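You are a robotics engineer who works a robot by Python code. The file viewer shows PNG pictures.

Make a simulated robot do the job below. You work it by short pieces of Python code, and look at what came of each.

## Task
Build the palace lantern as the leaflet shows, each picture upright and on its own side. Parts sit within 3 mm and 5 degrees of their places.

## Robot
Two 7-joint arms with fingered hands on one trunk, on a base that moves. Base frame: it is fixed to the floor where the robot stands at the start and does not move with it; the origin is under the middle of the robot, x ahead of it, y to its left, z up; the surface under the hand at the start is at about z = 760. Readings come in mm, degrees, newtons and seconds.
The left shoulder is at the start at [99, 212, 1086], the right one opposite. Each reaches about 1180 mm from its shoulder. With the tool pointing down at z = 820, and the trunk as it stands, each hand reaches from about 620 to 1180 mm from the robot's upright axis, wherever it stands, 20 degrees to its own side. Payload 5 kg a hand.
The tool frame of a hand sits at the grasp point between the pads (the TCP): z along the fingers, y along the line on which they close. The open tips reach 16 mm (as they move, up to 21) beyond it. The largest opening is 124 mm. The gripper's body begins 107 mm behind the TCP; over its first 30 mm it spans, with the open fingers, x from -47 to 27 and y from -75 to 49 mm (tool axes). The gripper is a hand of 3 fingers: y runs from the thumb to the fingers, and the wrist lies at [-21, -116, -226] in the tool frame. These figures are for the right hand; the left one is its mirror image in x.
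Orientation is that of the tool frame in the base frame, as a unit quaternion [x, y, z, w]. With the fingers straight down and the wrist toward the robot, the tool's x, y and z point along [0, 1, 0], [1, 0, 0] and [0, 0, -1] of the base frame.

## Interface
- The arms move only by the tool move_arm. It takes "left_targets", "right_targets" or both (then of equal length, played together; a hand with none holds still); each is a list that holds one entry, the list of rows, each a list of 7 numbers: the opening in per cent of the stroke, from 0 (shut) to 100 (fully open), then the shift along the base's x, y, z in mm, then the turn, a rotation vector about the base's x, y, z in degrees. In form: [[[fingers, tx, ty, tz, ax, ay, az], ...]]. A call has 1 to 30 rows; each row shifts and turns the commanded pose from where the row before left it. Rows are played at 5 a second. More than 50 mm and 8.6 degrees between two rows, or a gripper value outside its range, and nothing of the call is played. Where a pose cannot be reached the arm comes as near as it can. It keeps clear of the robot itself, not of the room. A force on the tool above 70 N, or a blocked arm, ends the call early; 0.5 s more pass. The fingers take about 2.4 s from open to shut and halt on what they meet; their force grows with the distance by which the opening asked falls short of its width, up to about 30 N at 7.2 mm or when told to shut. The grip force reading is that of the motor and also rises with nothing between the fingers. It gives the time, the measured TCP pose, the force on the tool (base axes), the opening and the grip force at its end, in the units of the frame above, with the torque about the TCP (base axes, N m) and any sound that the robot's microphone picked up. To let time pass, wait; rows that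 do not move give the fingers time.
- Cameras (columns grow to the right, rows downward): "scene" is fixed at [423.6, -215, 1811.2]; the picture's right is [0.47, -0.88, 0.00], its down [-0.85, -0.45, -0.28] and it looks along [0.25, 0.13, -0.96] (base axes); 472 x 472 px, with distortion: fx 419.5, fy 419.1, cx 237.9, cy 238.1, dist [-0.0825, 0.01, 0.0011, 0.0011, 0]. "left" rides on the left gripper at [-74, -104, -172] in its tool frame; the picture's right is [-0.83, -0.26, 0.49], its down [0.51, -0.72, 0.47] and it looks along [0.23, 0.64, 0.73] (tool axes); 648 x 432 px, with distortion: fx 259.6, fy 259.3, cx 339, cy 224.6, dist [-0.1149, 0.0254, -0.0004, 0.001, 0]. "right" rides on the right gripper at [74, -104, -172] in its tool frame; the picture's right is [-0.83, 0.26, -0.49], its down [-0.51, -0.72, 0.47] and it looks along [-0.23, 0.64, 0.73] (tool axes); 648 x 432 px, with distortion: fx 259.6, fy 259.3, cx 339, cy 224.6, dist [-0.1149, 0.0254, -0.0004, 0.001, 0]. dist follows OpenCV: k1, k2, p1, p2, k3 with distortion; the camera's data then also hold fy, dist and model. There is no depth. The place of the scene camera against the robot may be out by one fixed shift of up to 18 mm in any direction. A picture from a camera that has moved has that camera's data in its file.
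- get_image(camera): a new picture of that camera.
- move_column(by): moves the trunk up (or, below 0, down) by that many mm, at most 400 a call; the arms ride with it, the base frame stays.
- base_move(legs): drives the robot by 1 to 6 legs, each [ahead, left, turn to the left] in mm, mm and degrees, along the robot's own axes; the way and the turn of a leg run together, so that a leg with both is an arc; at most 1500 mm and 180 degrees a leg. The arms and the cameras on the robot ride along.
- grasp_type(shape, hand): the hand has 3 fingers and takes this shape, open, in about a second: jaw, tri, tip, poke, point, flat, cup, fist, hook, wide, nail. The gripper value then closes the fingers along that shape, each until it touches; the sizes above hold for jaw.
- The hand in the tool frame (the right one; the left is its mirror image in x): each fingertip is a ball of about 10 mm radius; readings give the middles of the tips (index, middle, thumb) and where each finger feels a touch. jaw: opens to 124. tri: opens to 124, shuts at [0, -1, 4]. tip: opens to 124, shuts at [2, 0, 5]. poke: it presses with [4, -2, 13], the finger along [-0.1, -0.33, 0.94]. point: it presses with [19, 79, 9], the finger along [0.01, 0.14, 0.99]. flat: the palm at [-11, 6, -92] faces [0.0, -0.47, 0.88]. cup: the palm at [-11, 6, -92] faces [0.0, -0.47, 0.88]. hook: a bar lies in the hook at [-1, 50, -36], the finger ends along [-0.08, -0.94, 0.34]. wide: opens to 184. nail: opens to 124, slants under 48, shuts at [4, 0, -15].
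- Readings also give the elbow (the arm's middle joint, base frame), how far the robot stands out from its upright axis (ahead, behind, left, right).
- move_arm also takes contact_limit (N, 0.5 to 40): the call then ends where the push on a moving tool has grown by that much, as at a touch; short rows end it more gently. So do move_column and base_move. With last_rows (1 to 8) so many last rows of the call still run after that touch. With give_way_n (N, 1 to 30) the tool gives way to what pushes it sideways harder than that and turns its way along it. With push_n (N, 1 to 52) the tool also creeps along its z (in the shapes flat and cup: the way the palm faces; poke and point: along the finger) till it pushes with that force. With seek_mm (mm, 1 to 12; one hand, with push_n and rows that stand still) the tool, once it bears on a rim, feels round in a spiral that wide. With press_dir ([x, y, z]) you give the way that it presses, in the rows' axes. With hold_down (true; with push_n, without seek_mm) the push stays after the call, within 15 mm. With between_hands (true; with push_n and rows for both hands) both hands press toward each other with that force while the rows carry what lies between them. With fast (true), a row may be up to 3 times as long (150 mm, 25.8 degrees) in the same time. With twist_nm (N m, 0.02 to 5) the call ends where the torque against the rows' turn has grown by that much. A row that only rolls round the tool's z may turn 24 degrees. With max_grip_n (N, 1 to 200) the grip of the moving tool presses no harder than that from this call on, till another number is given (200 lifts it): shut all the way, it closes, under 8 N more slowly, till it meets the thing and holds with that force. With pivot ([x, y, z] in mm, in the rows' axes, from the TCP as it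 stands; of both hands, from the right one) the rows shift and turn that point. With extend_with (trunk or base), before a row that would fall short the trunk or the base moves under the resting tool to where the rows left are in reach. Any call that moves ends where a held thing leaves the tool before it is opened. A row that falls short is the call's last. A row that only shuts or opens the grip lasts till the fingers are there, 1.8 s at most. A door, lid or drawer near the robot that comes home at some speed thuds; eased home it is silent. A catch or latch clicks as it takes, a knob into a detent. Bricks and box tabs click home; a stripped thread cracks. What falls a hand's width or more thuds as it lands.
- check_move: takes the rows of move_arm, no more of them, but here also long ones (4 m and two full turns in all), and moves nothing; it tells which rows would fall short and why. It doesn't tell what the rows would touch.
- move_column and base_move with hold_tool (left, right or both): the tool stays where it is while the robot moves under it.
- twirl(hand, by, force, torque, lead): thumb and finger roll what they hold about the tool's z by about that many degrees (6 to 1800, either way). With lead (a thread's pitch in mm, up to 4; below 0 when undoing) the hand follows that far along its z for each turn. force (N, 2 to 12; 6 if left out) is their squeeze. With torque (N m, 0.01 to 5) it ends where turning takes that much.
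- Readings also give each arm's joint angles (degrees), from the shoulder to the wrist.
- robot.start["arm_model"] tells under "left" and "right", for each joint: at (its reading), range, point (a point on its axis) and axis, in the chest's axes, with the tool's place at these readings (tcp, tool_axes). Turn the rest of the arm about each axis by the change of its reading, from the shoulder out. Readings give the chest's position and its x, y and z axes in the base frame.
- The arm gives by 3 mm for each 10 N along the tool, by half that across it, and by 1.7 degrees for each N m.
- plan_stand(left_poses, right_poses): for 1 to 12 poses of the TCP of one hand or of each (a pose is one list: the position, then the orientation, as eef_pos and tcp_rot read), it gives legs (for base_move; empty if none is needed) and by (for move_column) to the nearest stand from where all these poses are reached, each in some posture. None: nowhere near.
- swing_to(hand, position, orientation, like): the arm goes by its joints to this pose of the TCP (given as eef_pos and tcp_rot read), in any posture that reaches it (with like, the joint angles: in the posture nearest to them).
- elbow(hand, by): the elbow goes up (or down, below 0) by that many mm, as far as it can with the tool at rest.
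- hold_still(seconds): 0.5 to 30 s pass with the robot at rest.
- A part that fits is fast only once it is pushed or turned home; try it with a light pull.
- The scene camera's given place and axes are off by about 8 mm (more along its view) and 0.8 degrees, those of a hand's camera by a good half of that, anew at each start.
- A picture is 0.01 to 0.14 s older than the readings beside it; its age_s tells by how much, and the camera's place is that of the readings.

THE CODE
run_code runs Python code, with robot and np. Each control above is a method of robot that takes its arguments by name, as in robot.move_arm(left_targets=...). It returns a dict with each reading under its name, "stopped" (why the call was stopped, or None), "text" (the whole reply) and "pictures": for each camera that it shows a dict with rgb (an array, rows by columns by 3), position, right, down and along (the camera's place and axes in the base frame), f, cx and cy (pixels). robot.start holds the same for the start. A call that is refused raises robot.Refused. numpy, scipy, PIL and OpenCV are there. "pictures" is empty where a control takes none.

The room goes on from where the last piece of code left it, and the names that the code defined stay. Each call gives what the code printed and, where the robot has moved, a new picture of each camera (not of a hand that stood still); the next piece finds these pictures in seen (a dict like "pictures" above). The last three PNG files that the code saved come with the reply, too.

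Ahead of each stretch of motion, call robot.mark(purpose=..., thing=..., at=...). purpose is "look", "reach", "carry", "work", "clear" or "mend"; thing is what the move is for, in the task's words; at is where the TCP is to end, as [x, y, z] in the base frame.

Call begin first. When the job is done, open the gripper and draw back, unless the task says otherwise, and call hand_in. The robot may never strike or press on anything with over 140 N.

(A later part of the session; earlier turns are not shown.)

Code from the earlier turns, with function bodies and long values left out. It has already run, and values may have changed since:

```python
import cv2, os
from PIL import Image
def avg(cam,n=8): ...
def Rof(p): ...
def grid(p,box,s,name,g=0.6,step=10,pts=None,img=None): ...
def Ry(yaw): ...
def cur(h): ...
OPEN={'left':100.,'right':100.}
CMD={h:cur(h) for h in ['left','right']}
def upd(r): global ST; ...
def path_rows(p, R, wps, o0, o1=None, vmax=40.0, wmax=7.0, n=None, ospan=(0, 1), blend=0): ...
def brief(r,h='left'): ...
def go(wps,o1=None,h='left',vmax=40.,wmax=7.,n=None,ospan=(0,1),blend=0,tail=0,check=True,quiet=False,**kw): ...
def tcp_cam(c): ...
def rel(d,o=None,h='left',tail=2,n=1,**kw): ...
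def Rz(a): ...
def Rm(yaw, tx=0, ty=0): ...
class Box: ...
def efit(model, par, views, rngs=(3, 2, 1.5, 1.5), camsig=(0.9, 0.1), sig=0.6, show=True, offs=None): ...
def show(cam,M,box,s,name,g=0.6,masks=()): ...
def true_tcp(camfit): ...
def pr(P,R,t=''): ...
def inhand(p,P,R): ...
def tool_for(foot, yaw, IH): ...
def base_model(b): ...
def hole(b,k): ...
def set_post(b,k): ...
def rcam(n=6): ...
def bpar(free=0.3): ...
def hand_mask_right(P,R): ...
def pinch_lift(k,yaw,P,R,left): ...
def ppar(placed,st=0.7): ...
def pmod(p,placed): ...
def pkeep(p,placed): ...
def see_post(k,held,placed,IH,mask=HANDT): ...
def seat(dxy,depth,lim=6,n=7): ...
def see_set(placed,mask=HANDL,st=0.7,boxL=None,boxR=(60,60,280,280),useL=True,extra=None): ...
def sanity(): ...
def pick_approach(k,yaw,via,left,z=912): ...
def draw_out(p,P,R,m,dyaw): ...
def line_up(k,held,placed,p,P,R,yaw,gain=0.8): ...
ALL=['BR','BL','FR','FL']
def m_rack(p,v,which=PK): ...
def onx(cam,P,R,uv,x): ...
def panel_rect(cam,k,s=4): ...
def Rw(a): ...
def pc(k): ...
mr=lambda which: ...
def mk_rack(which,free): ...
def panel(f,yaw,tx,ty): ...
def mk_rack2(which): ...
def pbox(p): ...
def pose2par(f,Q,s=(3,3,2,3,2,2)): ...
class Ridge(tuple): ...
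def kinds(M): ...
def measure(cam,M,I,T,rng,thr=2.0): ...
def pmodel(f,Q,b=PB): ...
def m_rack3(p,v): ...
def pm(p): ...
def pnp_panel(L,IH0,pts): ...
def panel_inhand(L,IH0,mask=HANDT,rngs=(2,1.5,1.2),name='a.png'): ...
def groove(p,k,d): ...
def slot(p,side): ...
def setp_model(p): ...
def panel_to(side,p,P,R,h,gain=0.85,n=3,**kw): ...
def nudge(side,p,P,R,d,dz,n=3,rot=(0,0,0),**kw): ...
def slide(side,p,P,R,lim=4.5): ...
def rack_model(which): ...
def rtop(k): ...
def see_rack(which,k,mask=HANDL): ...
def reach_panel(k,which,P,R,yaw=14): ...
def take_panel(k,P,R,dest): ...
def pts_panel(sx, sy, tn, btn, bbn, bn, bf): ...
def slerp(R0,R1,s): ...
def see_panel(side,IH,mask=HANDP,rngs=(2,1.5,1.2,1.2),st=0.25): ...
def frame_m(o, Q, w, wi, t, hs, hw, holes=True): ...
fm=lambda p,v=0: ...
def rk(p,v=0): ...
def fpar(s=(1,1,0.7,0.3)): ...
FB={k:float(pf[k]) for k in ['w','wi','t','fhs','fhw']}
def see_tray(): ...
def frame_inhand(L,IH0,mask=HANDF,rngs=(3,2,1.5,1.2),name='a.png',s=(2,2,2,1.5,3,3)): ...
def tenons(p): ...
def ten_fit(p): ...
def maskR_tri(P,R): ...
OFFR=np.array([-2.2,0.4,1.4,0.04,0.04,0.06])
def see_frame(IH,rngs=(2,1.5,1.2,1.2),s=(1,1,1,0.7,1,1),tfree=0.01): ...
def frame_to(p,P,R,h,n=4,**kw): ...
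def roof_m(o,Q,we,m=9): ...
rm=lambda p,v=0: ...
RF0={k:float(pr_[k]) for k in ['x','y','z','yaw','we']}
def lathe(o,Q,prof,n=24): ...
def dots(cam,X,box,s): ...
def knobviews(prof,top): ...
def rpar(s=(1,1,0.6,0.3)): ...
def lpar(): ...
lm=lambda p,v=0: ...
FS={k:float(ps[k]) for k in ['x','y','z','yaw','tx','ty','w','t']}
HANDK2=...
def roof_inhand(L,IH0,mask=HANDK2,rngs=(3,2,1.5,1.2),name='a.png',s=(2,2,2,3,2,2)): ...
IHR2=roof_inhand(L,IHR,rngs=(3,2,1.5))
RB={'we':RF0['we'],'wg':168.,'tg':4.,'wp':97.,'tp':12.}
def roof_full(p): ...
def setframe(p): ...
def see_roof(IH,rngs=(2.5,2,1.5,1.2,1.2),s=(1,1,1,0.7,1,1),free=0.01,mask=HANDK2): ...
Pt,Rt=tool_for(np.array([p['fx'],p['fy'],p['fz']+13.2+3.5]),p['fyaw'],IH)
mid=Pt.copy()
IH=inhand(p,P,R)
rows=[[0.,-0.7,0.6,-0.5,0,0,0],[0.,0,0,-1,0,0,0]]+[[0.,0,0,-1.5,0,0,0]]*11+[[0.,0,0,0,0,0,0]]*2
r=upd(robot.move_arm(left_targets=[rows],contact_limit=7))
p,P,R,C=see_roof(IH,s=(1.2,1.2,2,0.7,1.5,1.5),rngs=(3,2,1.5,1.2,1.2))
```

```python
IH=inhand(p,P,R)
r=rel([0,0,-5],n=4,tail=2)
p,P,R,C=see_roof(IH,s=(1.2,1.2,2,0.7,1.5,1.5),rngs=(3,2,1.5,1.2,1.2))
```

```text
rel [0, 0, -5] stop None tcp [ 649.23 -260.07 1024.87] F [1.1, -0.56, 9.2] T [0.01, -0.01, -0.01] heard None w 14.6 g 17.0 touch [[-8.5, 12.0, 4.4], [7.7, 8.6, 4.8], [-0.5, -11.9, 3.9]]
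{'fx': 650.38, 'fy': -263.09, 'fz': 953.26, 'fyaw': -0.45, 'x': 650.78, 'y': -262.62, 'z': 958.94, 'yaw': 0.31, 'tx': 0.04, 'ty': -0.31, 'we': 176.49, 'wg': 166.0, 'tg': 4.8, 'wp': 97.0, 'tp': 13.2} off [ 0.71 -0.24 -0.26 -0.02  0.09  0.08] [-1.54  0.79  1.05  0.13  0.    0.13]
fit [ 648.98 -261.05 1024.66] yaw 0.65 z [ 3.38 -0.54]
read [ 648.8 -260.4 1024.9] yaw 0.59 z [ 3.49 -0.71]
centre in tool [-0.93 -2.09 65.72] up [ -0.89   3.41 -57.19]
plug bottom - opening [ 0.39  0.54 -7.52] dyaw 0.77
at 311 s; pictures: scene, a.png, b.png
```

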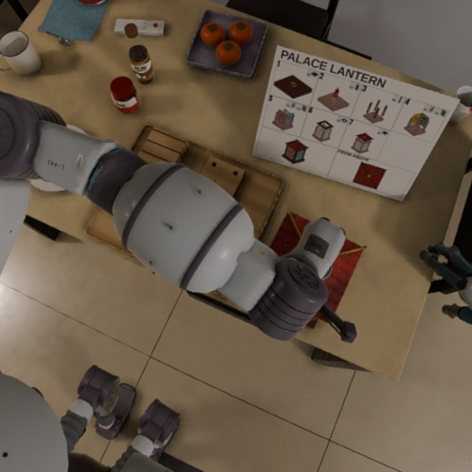

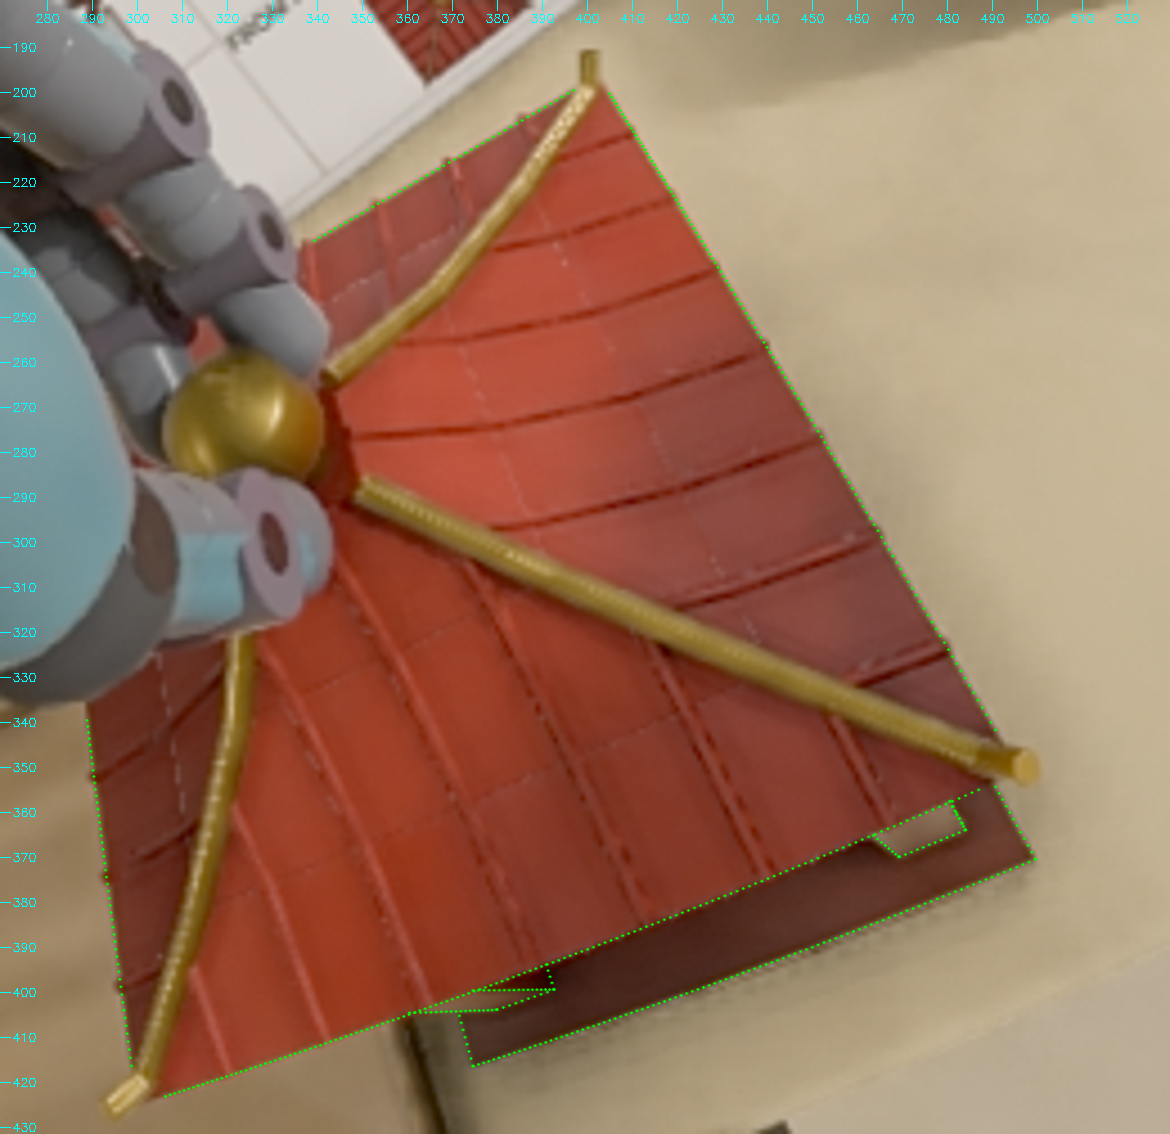

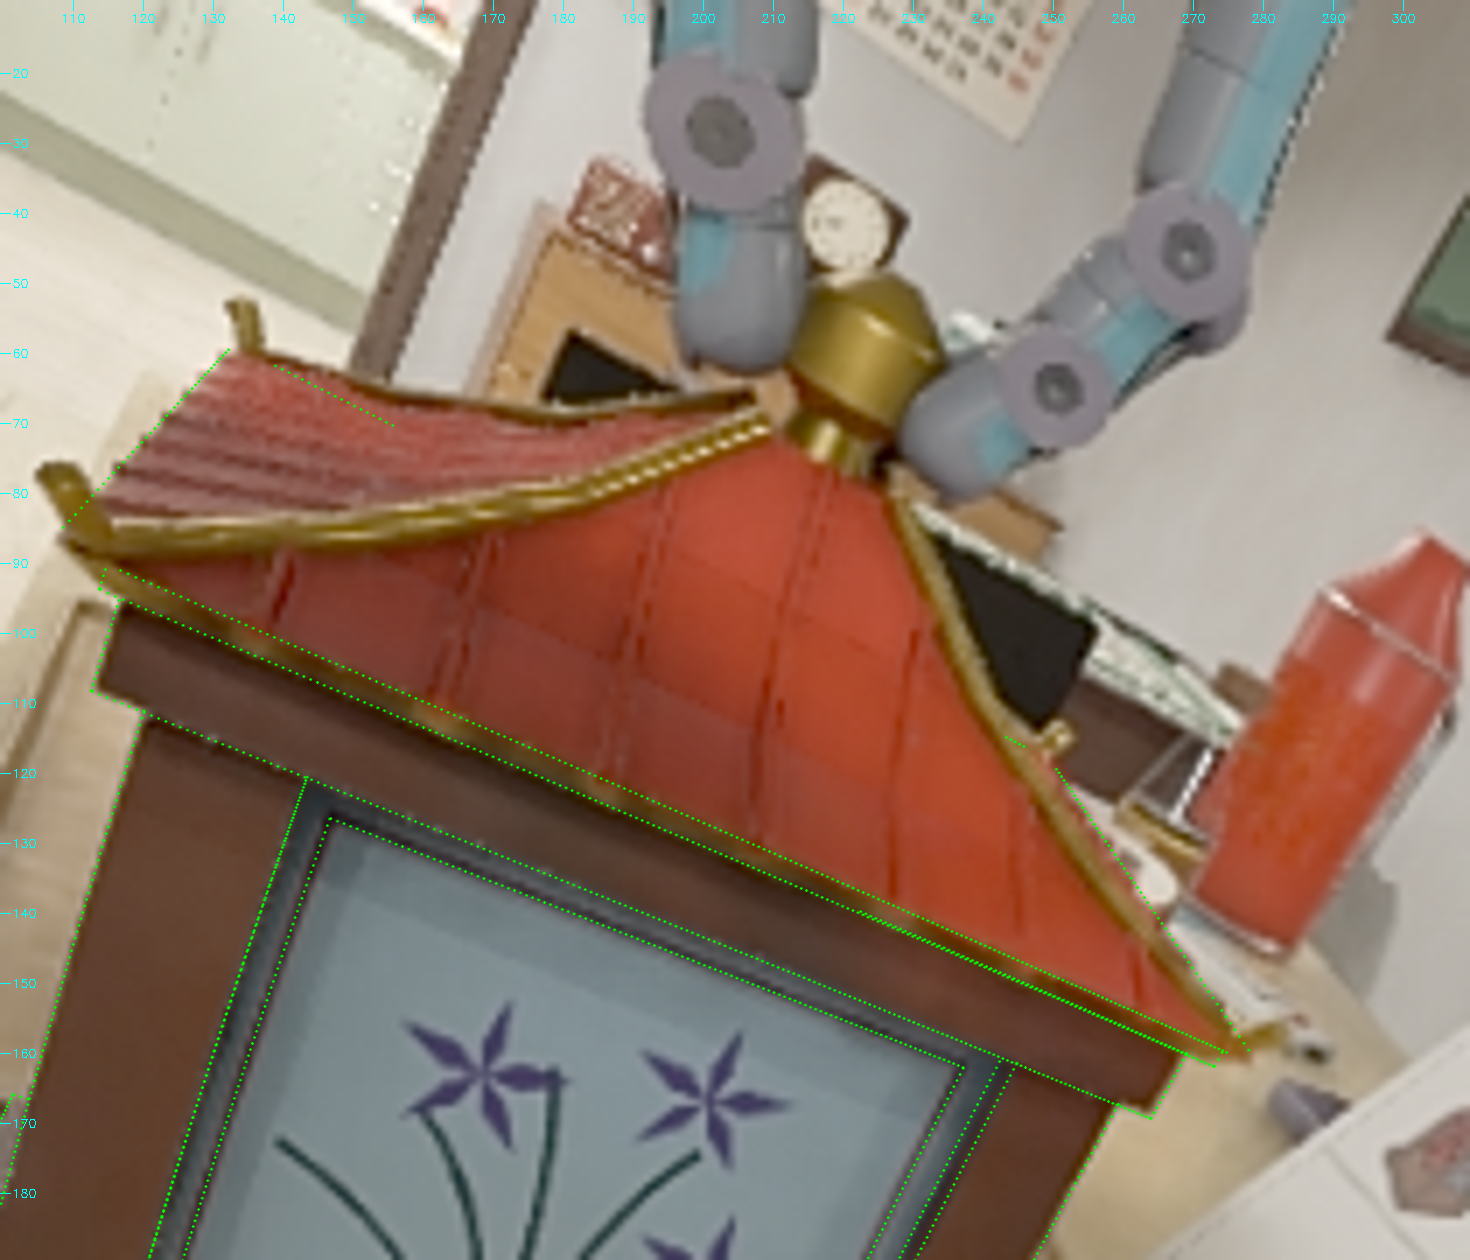

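```python
robot.mark(purpose='clear',thing='roof',at=[640,20,1085])
r=upd(robot.move_arm(left_targets=[[[0.,0,0,3.5,0,0,0],[45.,0,0,0,0,0,0],[45.,0,0,0,0,0,0]]])); OPEN['left']=45; brief(r)
CMD['left']=(P,R)
r=go([(P+[0,0,55],R),(P+[-3,60,70],R),(np.array([640,20,1085.]),Ry(0))],o1=100,vmax=30,blend=0.8,tail=1)
L=avg('left',10); Rr=rcam(10); Sx=avg('scene',10)
grid(L,(440,110,648,380),4,'a.png'); grid(Rr,(40,20,320,290),4,'b.png'); grid(Sx,(220,30,450,350),4,'c.png')
```

```text
left t 312.6 stop: None pos [ 650.2 -259.7 1022.6] yaw 0.65 zaxis [ 3.24 -0.14] F [0.2, 0.2, 0.6] T [0.0, 0.01, 0.03] w 55.5 g 0.0
    left_mean force : [-0.26, 0.41, 0.09]
    right_mean force : [0.35, -0.28, -0.12]
    left joints allow a turn about the tool's z of : [240.0, -100.0]
    tips [[-12.7, 37.8, 5.5], [12.4, 37.3, 5.6], [-0.4, -39.3, 2.9]] elbow [540.3, 201.5, 1268.1] J [149.3, 3.2, -92.1, 101.7, 72.5, -90.9, 99.4]
left t 315.8 stop: None pos [ 639.8   22.  1082.6] yaw 0.08 zaxis [0.16 0.32] F [-0.8, -0.5, -0.1] T [0.0, 0.03, 0.01] w 114.9 g 0.1
    left joints allow a turn about the tool's z of : [230.0, -100.0]
    tips [[-11.8, 71.5, 4.2], [11.8, 71.3, 4.5], [-0.2, -71.8, 2.1]] elbow [461.5, 476.3, 1254.7] J [151.3, 37.8, -86.6, 122.1, 79.7, -92.0, 83.7]
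    cmd [ 640.   20. 1085.] mount [ -72.88 -103.82 -172.01]
at 319 s; pictures: scene, left, a.png, b.png, c.png
```

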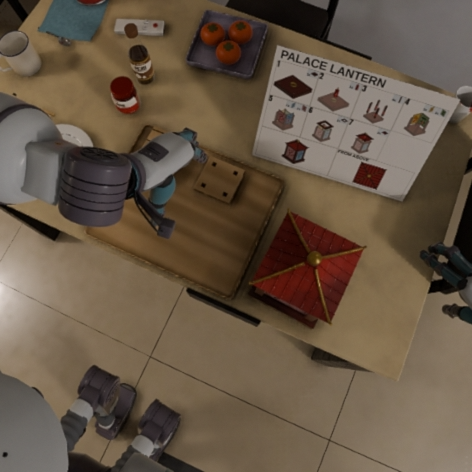

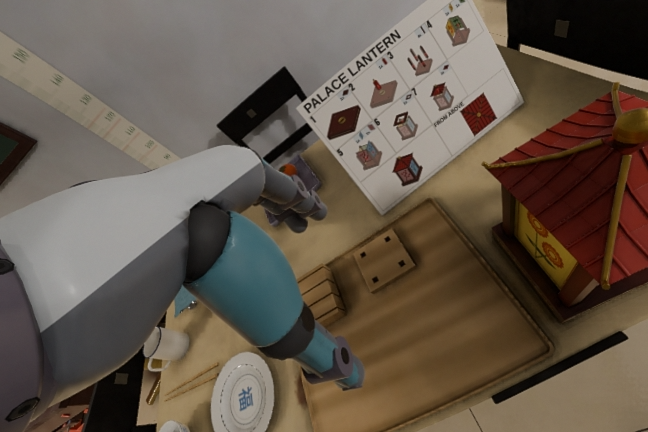

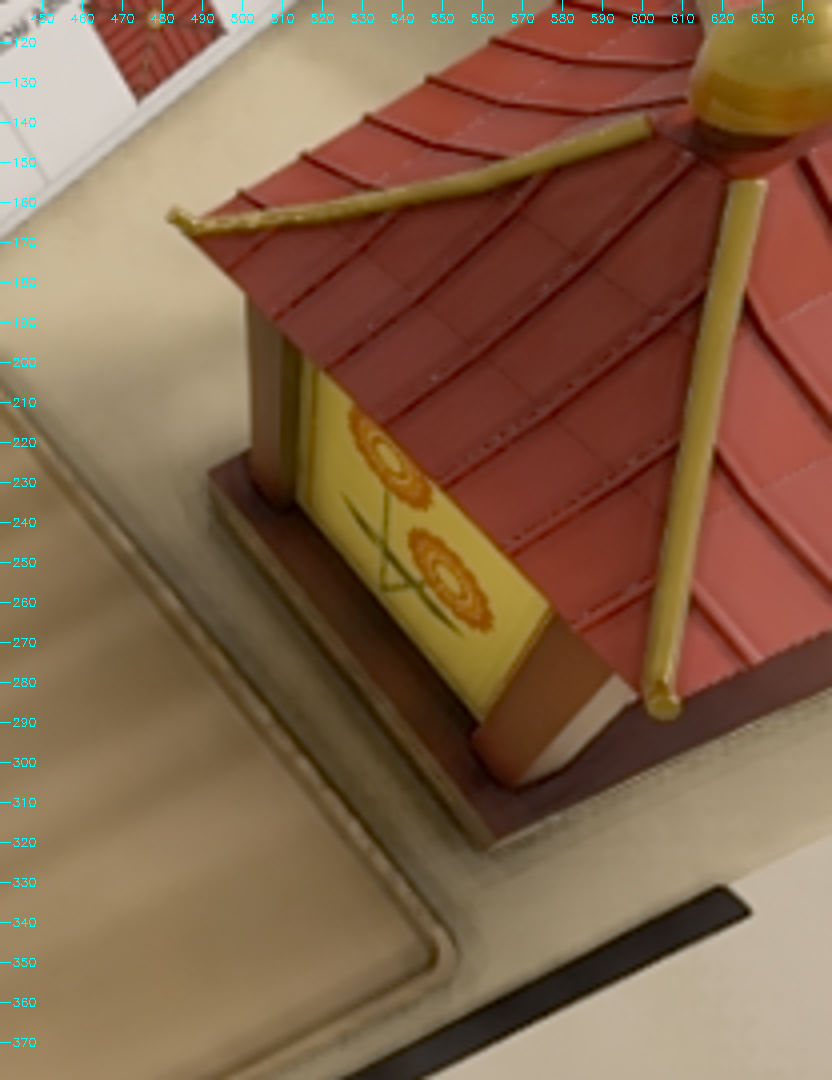

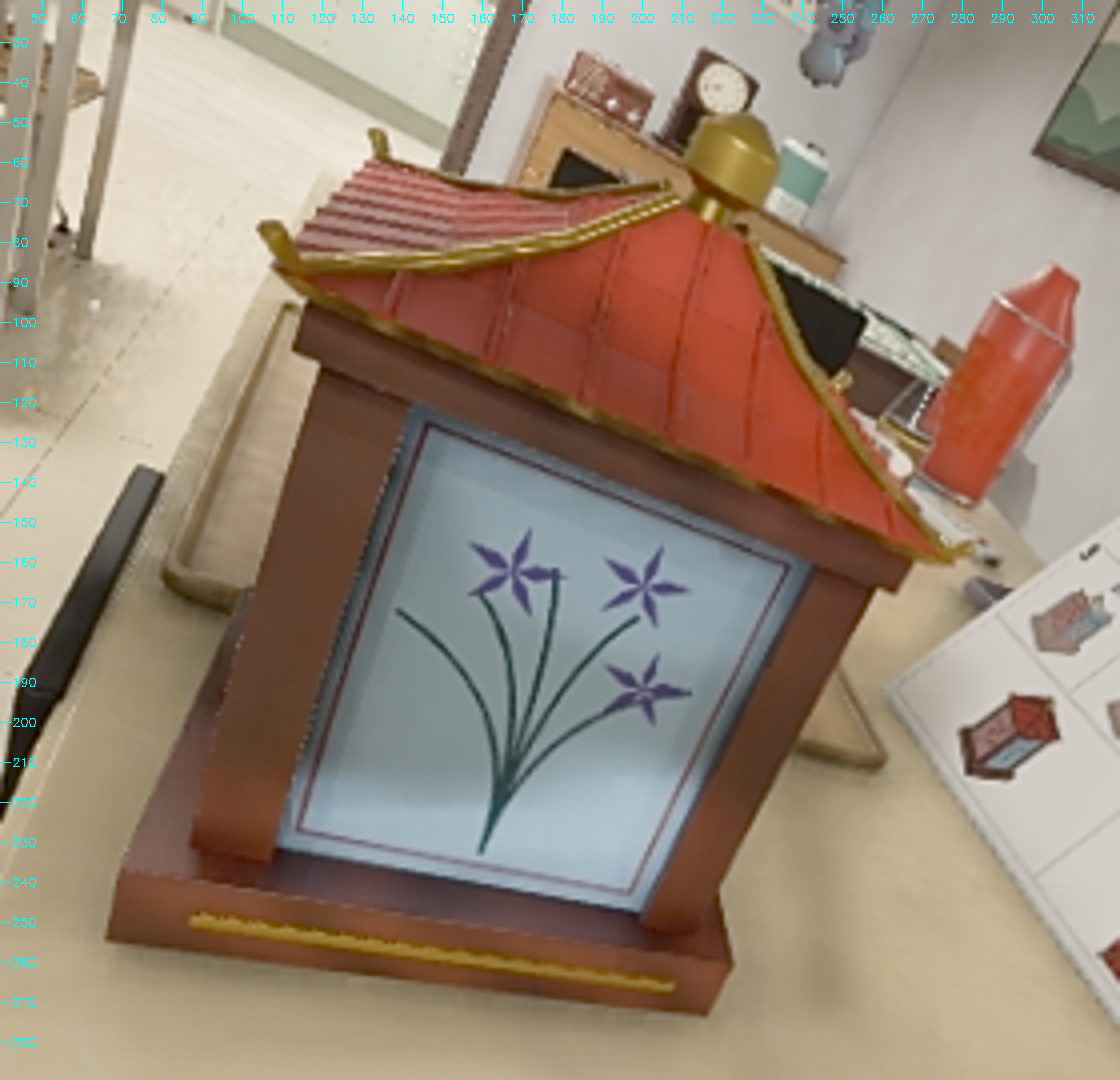

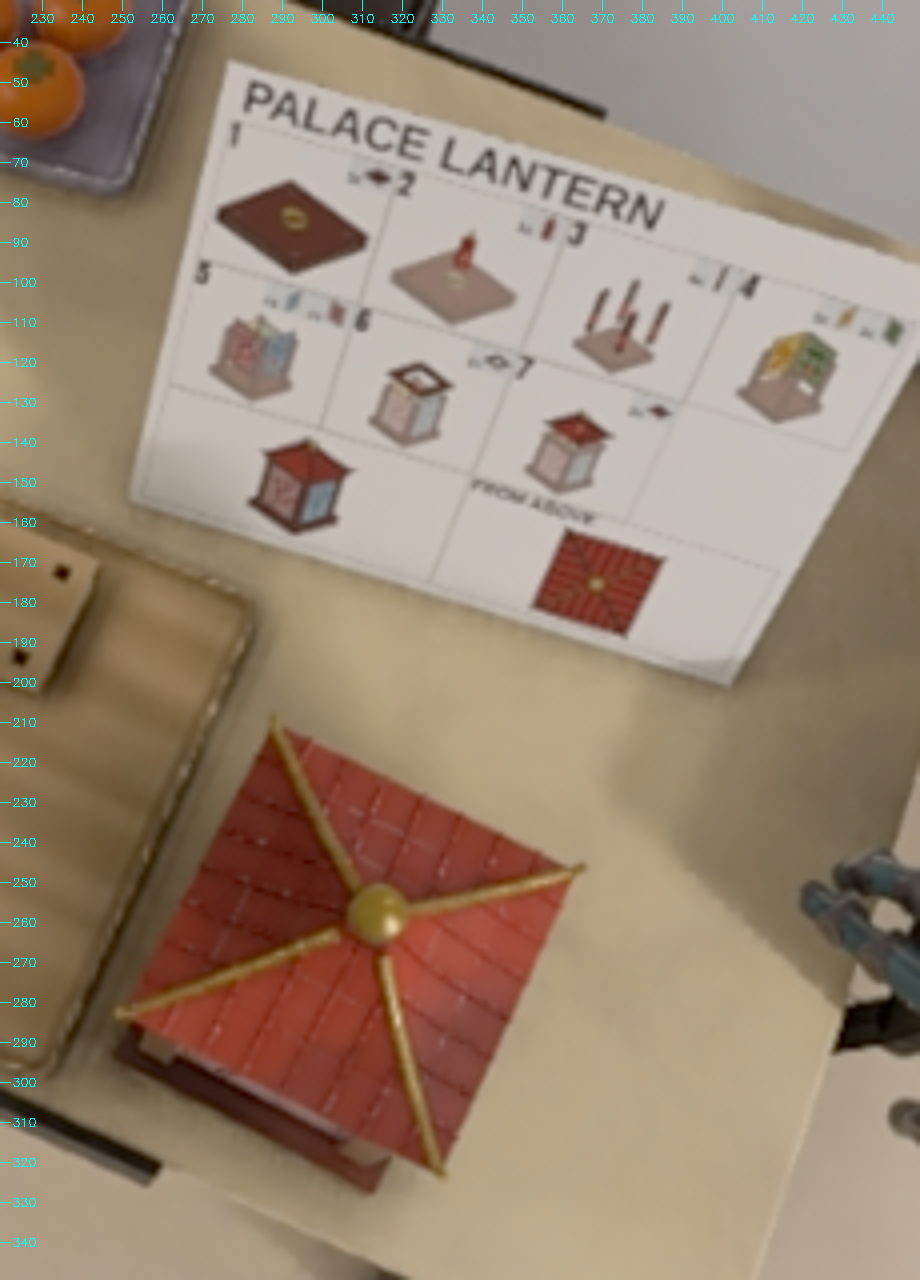

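```python
par={**bpar(),**ppar(ALL,0.4),'x':(650.8,1.5),'y':(-262.7,1.5),'z':(958.9,1),'yaw':(0.3,1),'tx':(0,1),'ty':(0,1),**{k:(v,.01) for k,v in RB.items()}}
par.update(fx=(650.3,1),fy=(-263.1,1),fz=(953.3,.7),fyaw=(-0.5,.6),bx=(650.45,.8),by=(-263,.8),byaw=(-0.25,.4))
for k in ALL: par['yaw'+k]=(-0.3,0.8)
mod=lambda p,v:base_model(p)+pmod(p,ALL)+setframe(p)+setp_model(p)+roof_full(p)
pz,C,O=efit(mod,par,{'L':('left',L,[np.array([[590,0],[648,0],[648,432],[590,432]])]),'R':('right',Rr,[]),'S':('scene',Sx,[])},rngs=(2.5,2,1.5,1.2),camsig=(1.1,0.1),show=False,offs={'R':OFFR})
print({k:round(float(pz[k]),2) for k in ['bx','by','byaw','fx','fy','fz','fyaw','x','y','z','yaw','tx','ty']})
print({k:[round(float(pz[a+k]),2) for a in ('tx','ty')] for k in ALL})
s0=robot.start['pictures']['scene']['rgb']
Image.fromarray(np.hstack([cv2.resize(s0,None,fx=1.6,fy=1.6,interpolation=cv2.INTER_CUBIC),cv2.resize(Sx['rgb'],None,fx=1.6,fy=1.6,interpolation=cv2.INTER_CUBIC)])).save('a.png')
```

```text
{'bx': 650.61, 'by': -262.95, 'byaw': -0.38, 'fx': 649.79, 'fy': -262.84, 'fz': 953.26, 'fyaw': 0.04, 'x': 650.64, 'y': -263.42, 'z': 959.02, 'yaw': 0.27, 'tx': 0.06, 'ty': -0.34}
{'BR': [-0.14, -0.5], 'BL': [0.01, 0.2], 'FR': [0.05, -0.6], 'FL': [-0.01, -0.09]}
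at 319 s; pictures: a.png
```

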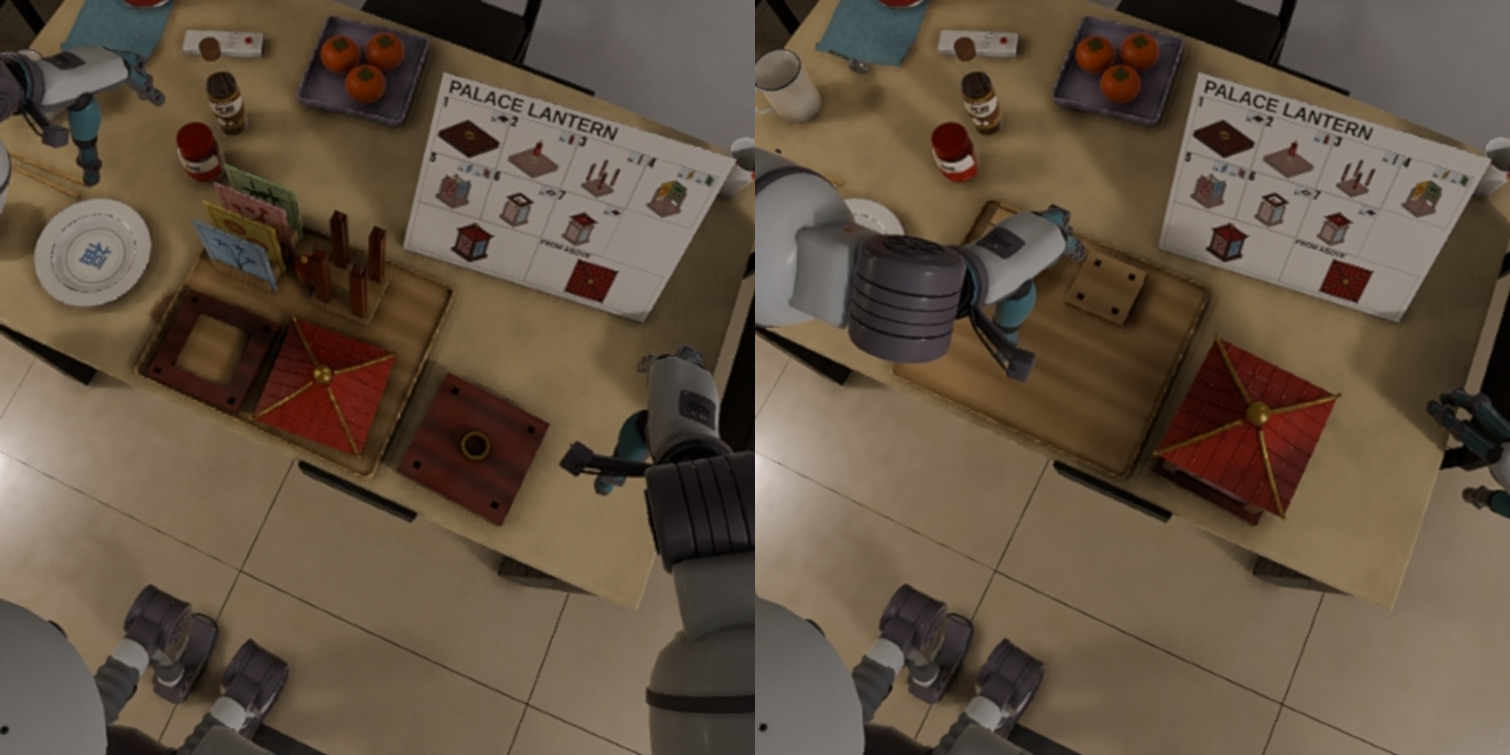

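Request:
hand_in()

```text
Handed in.
```

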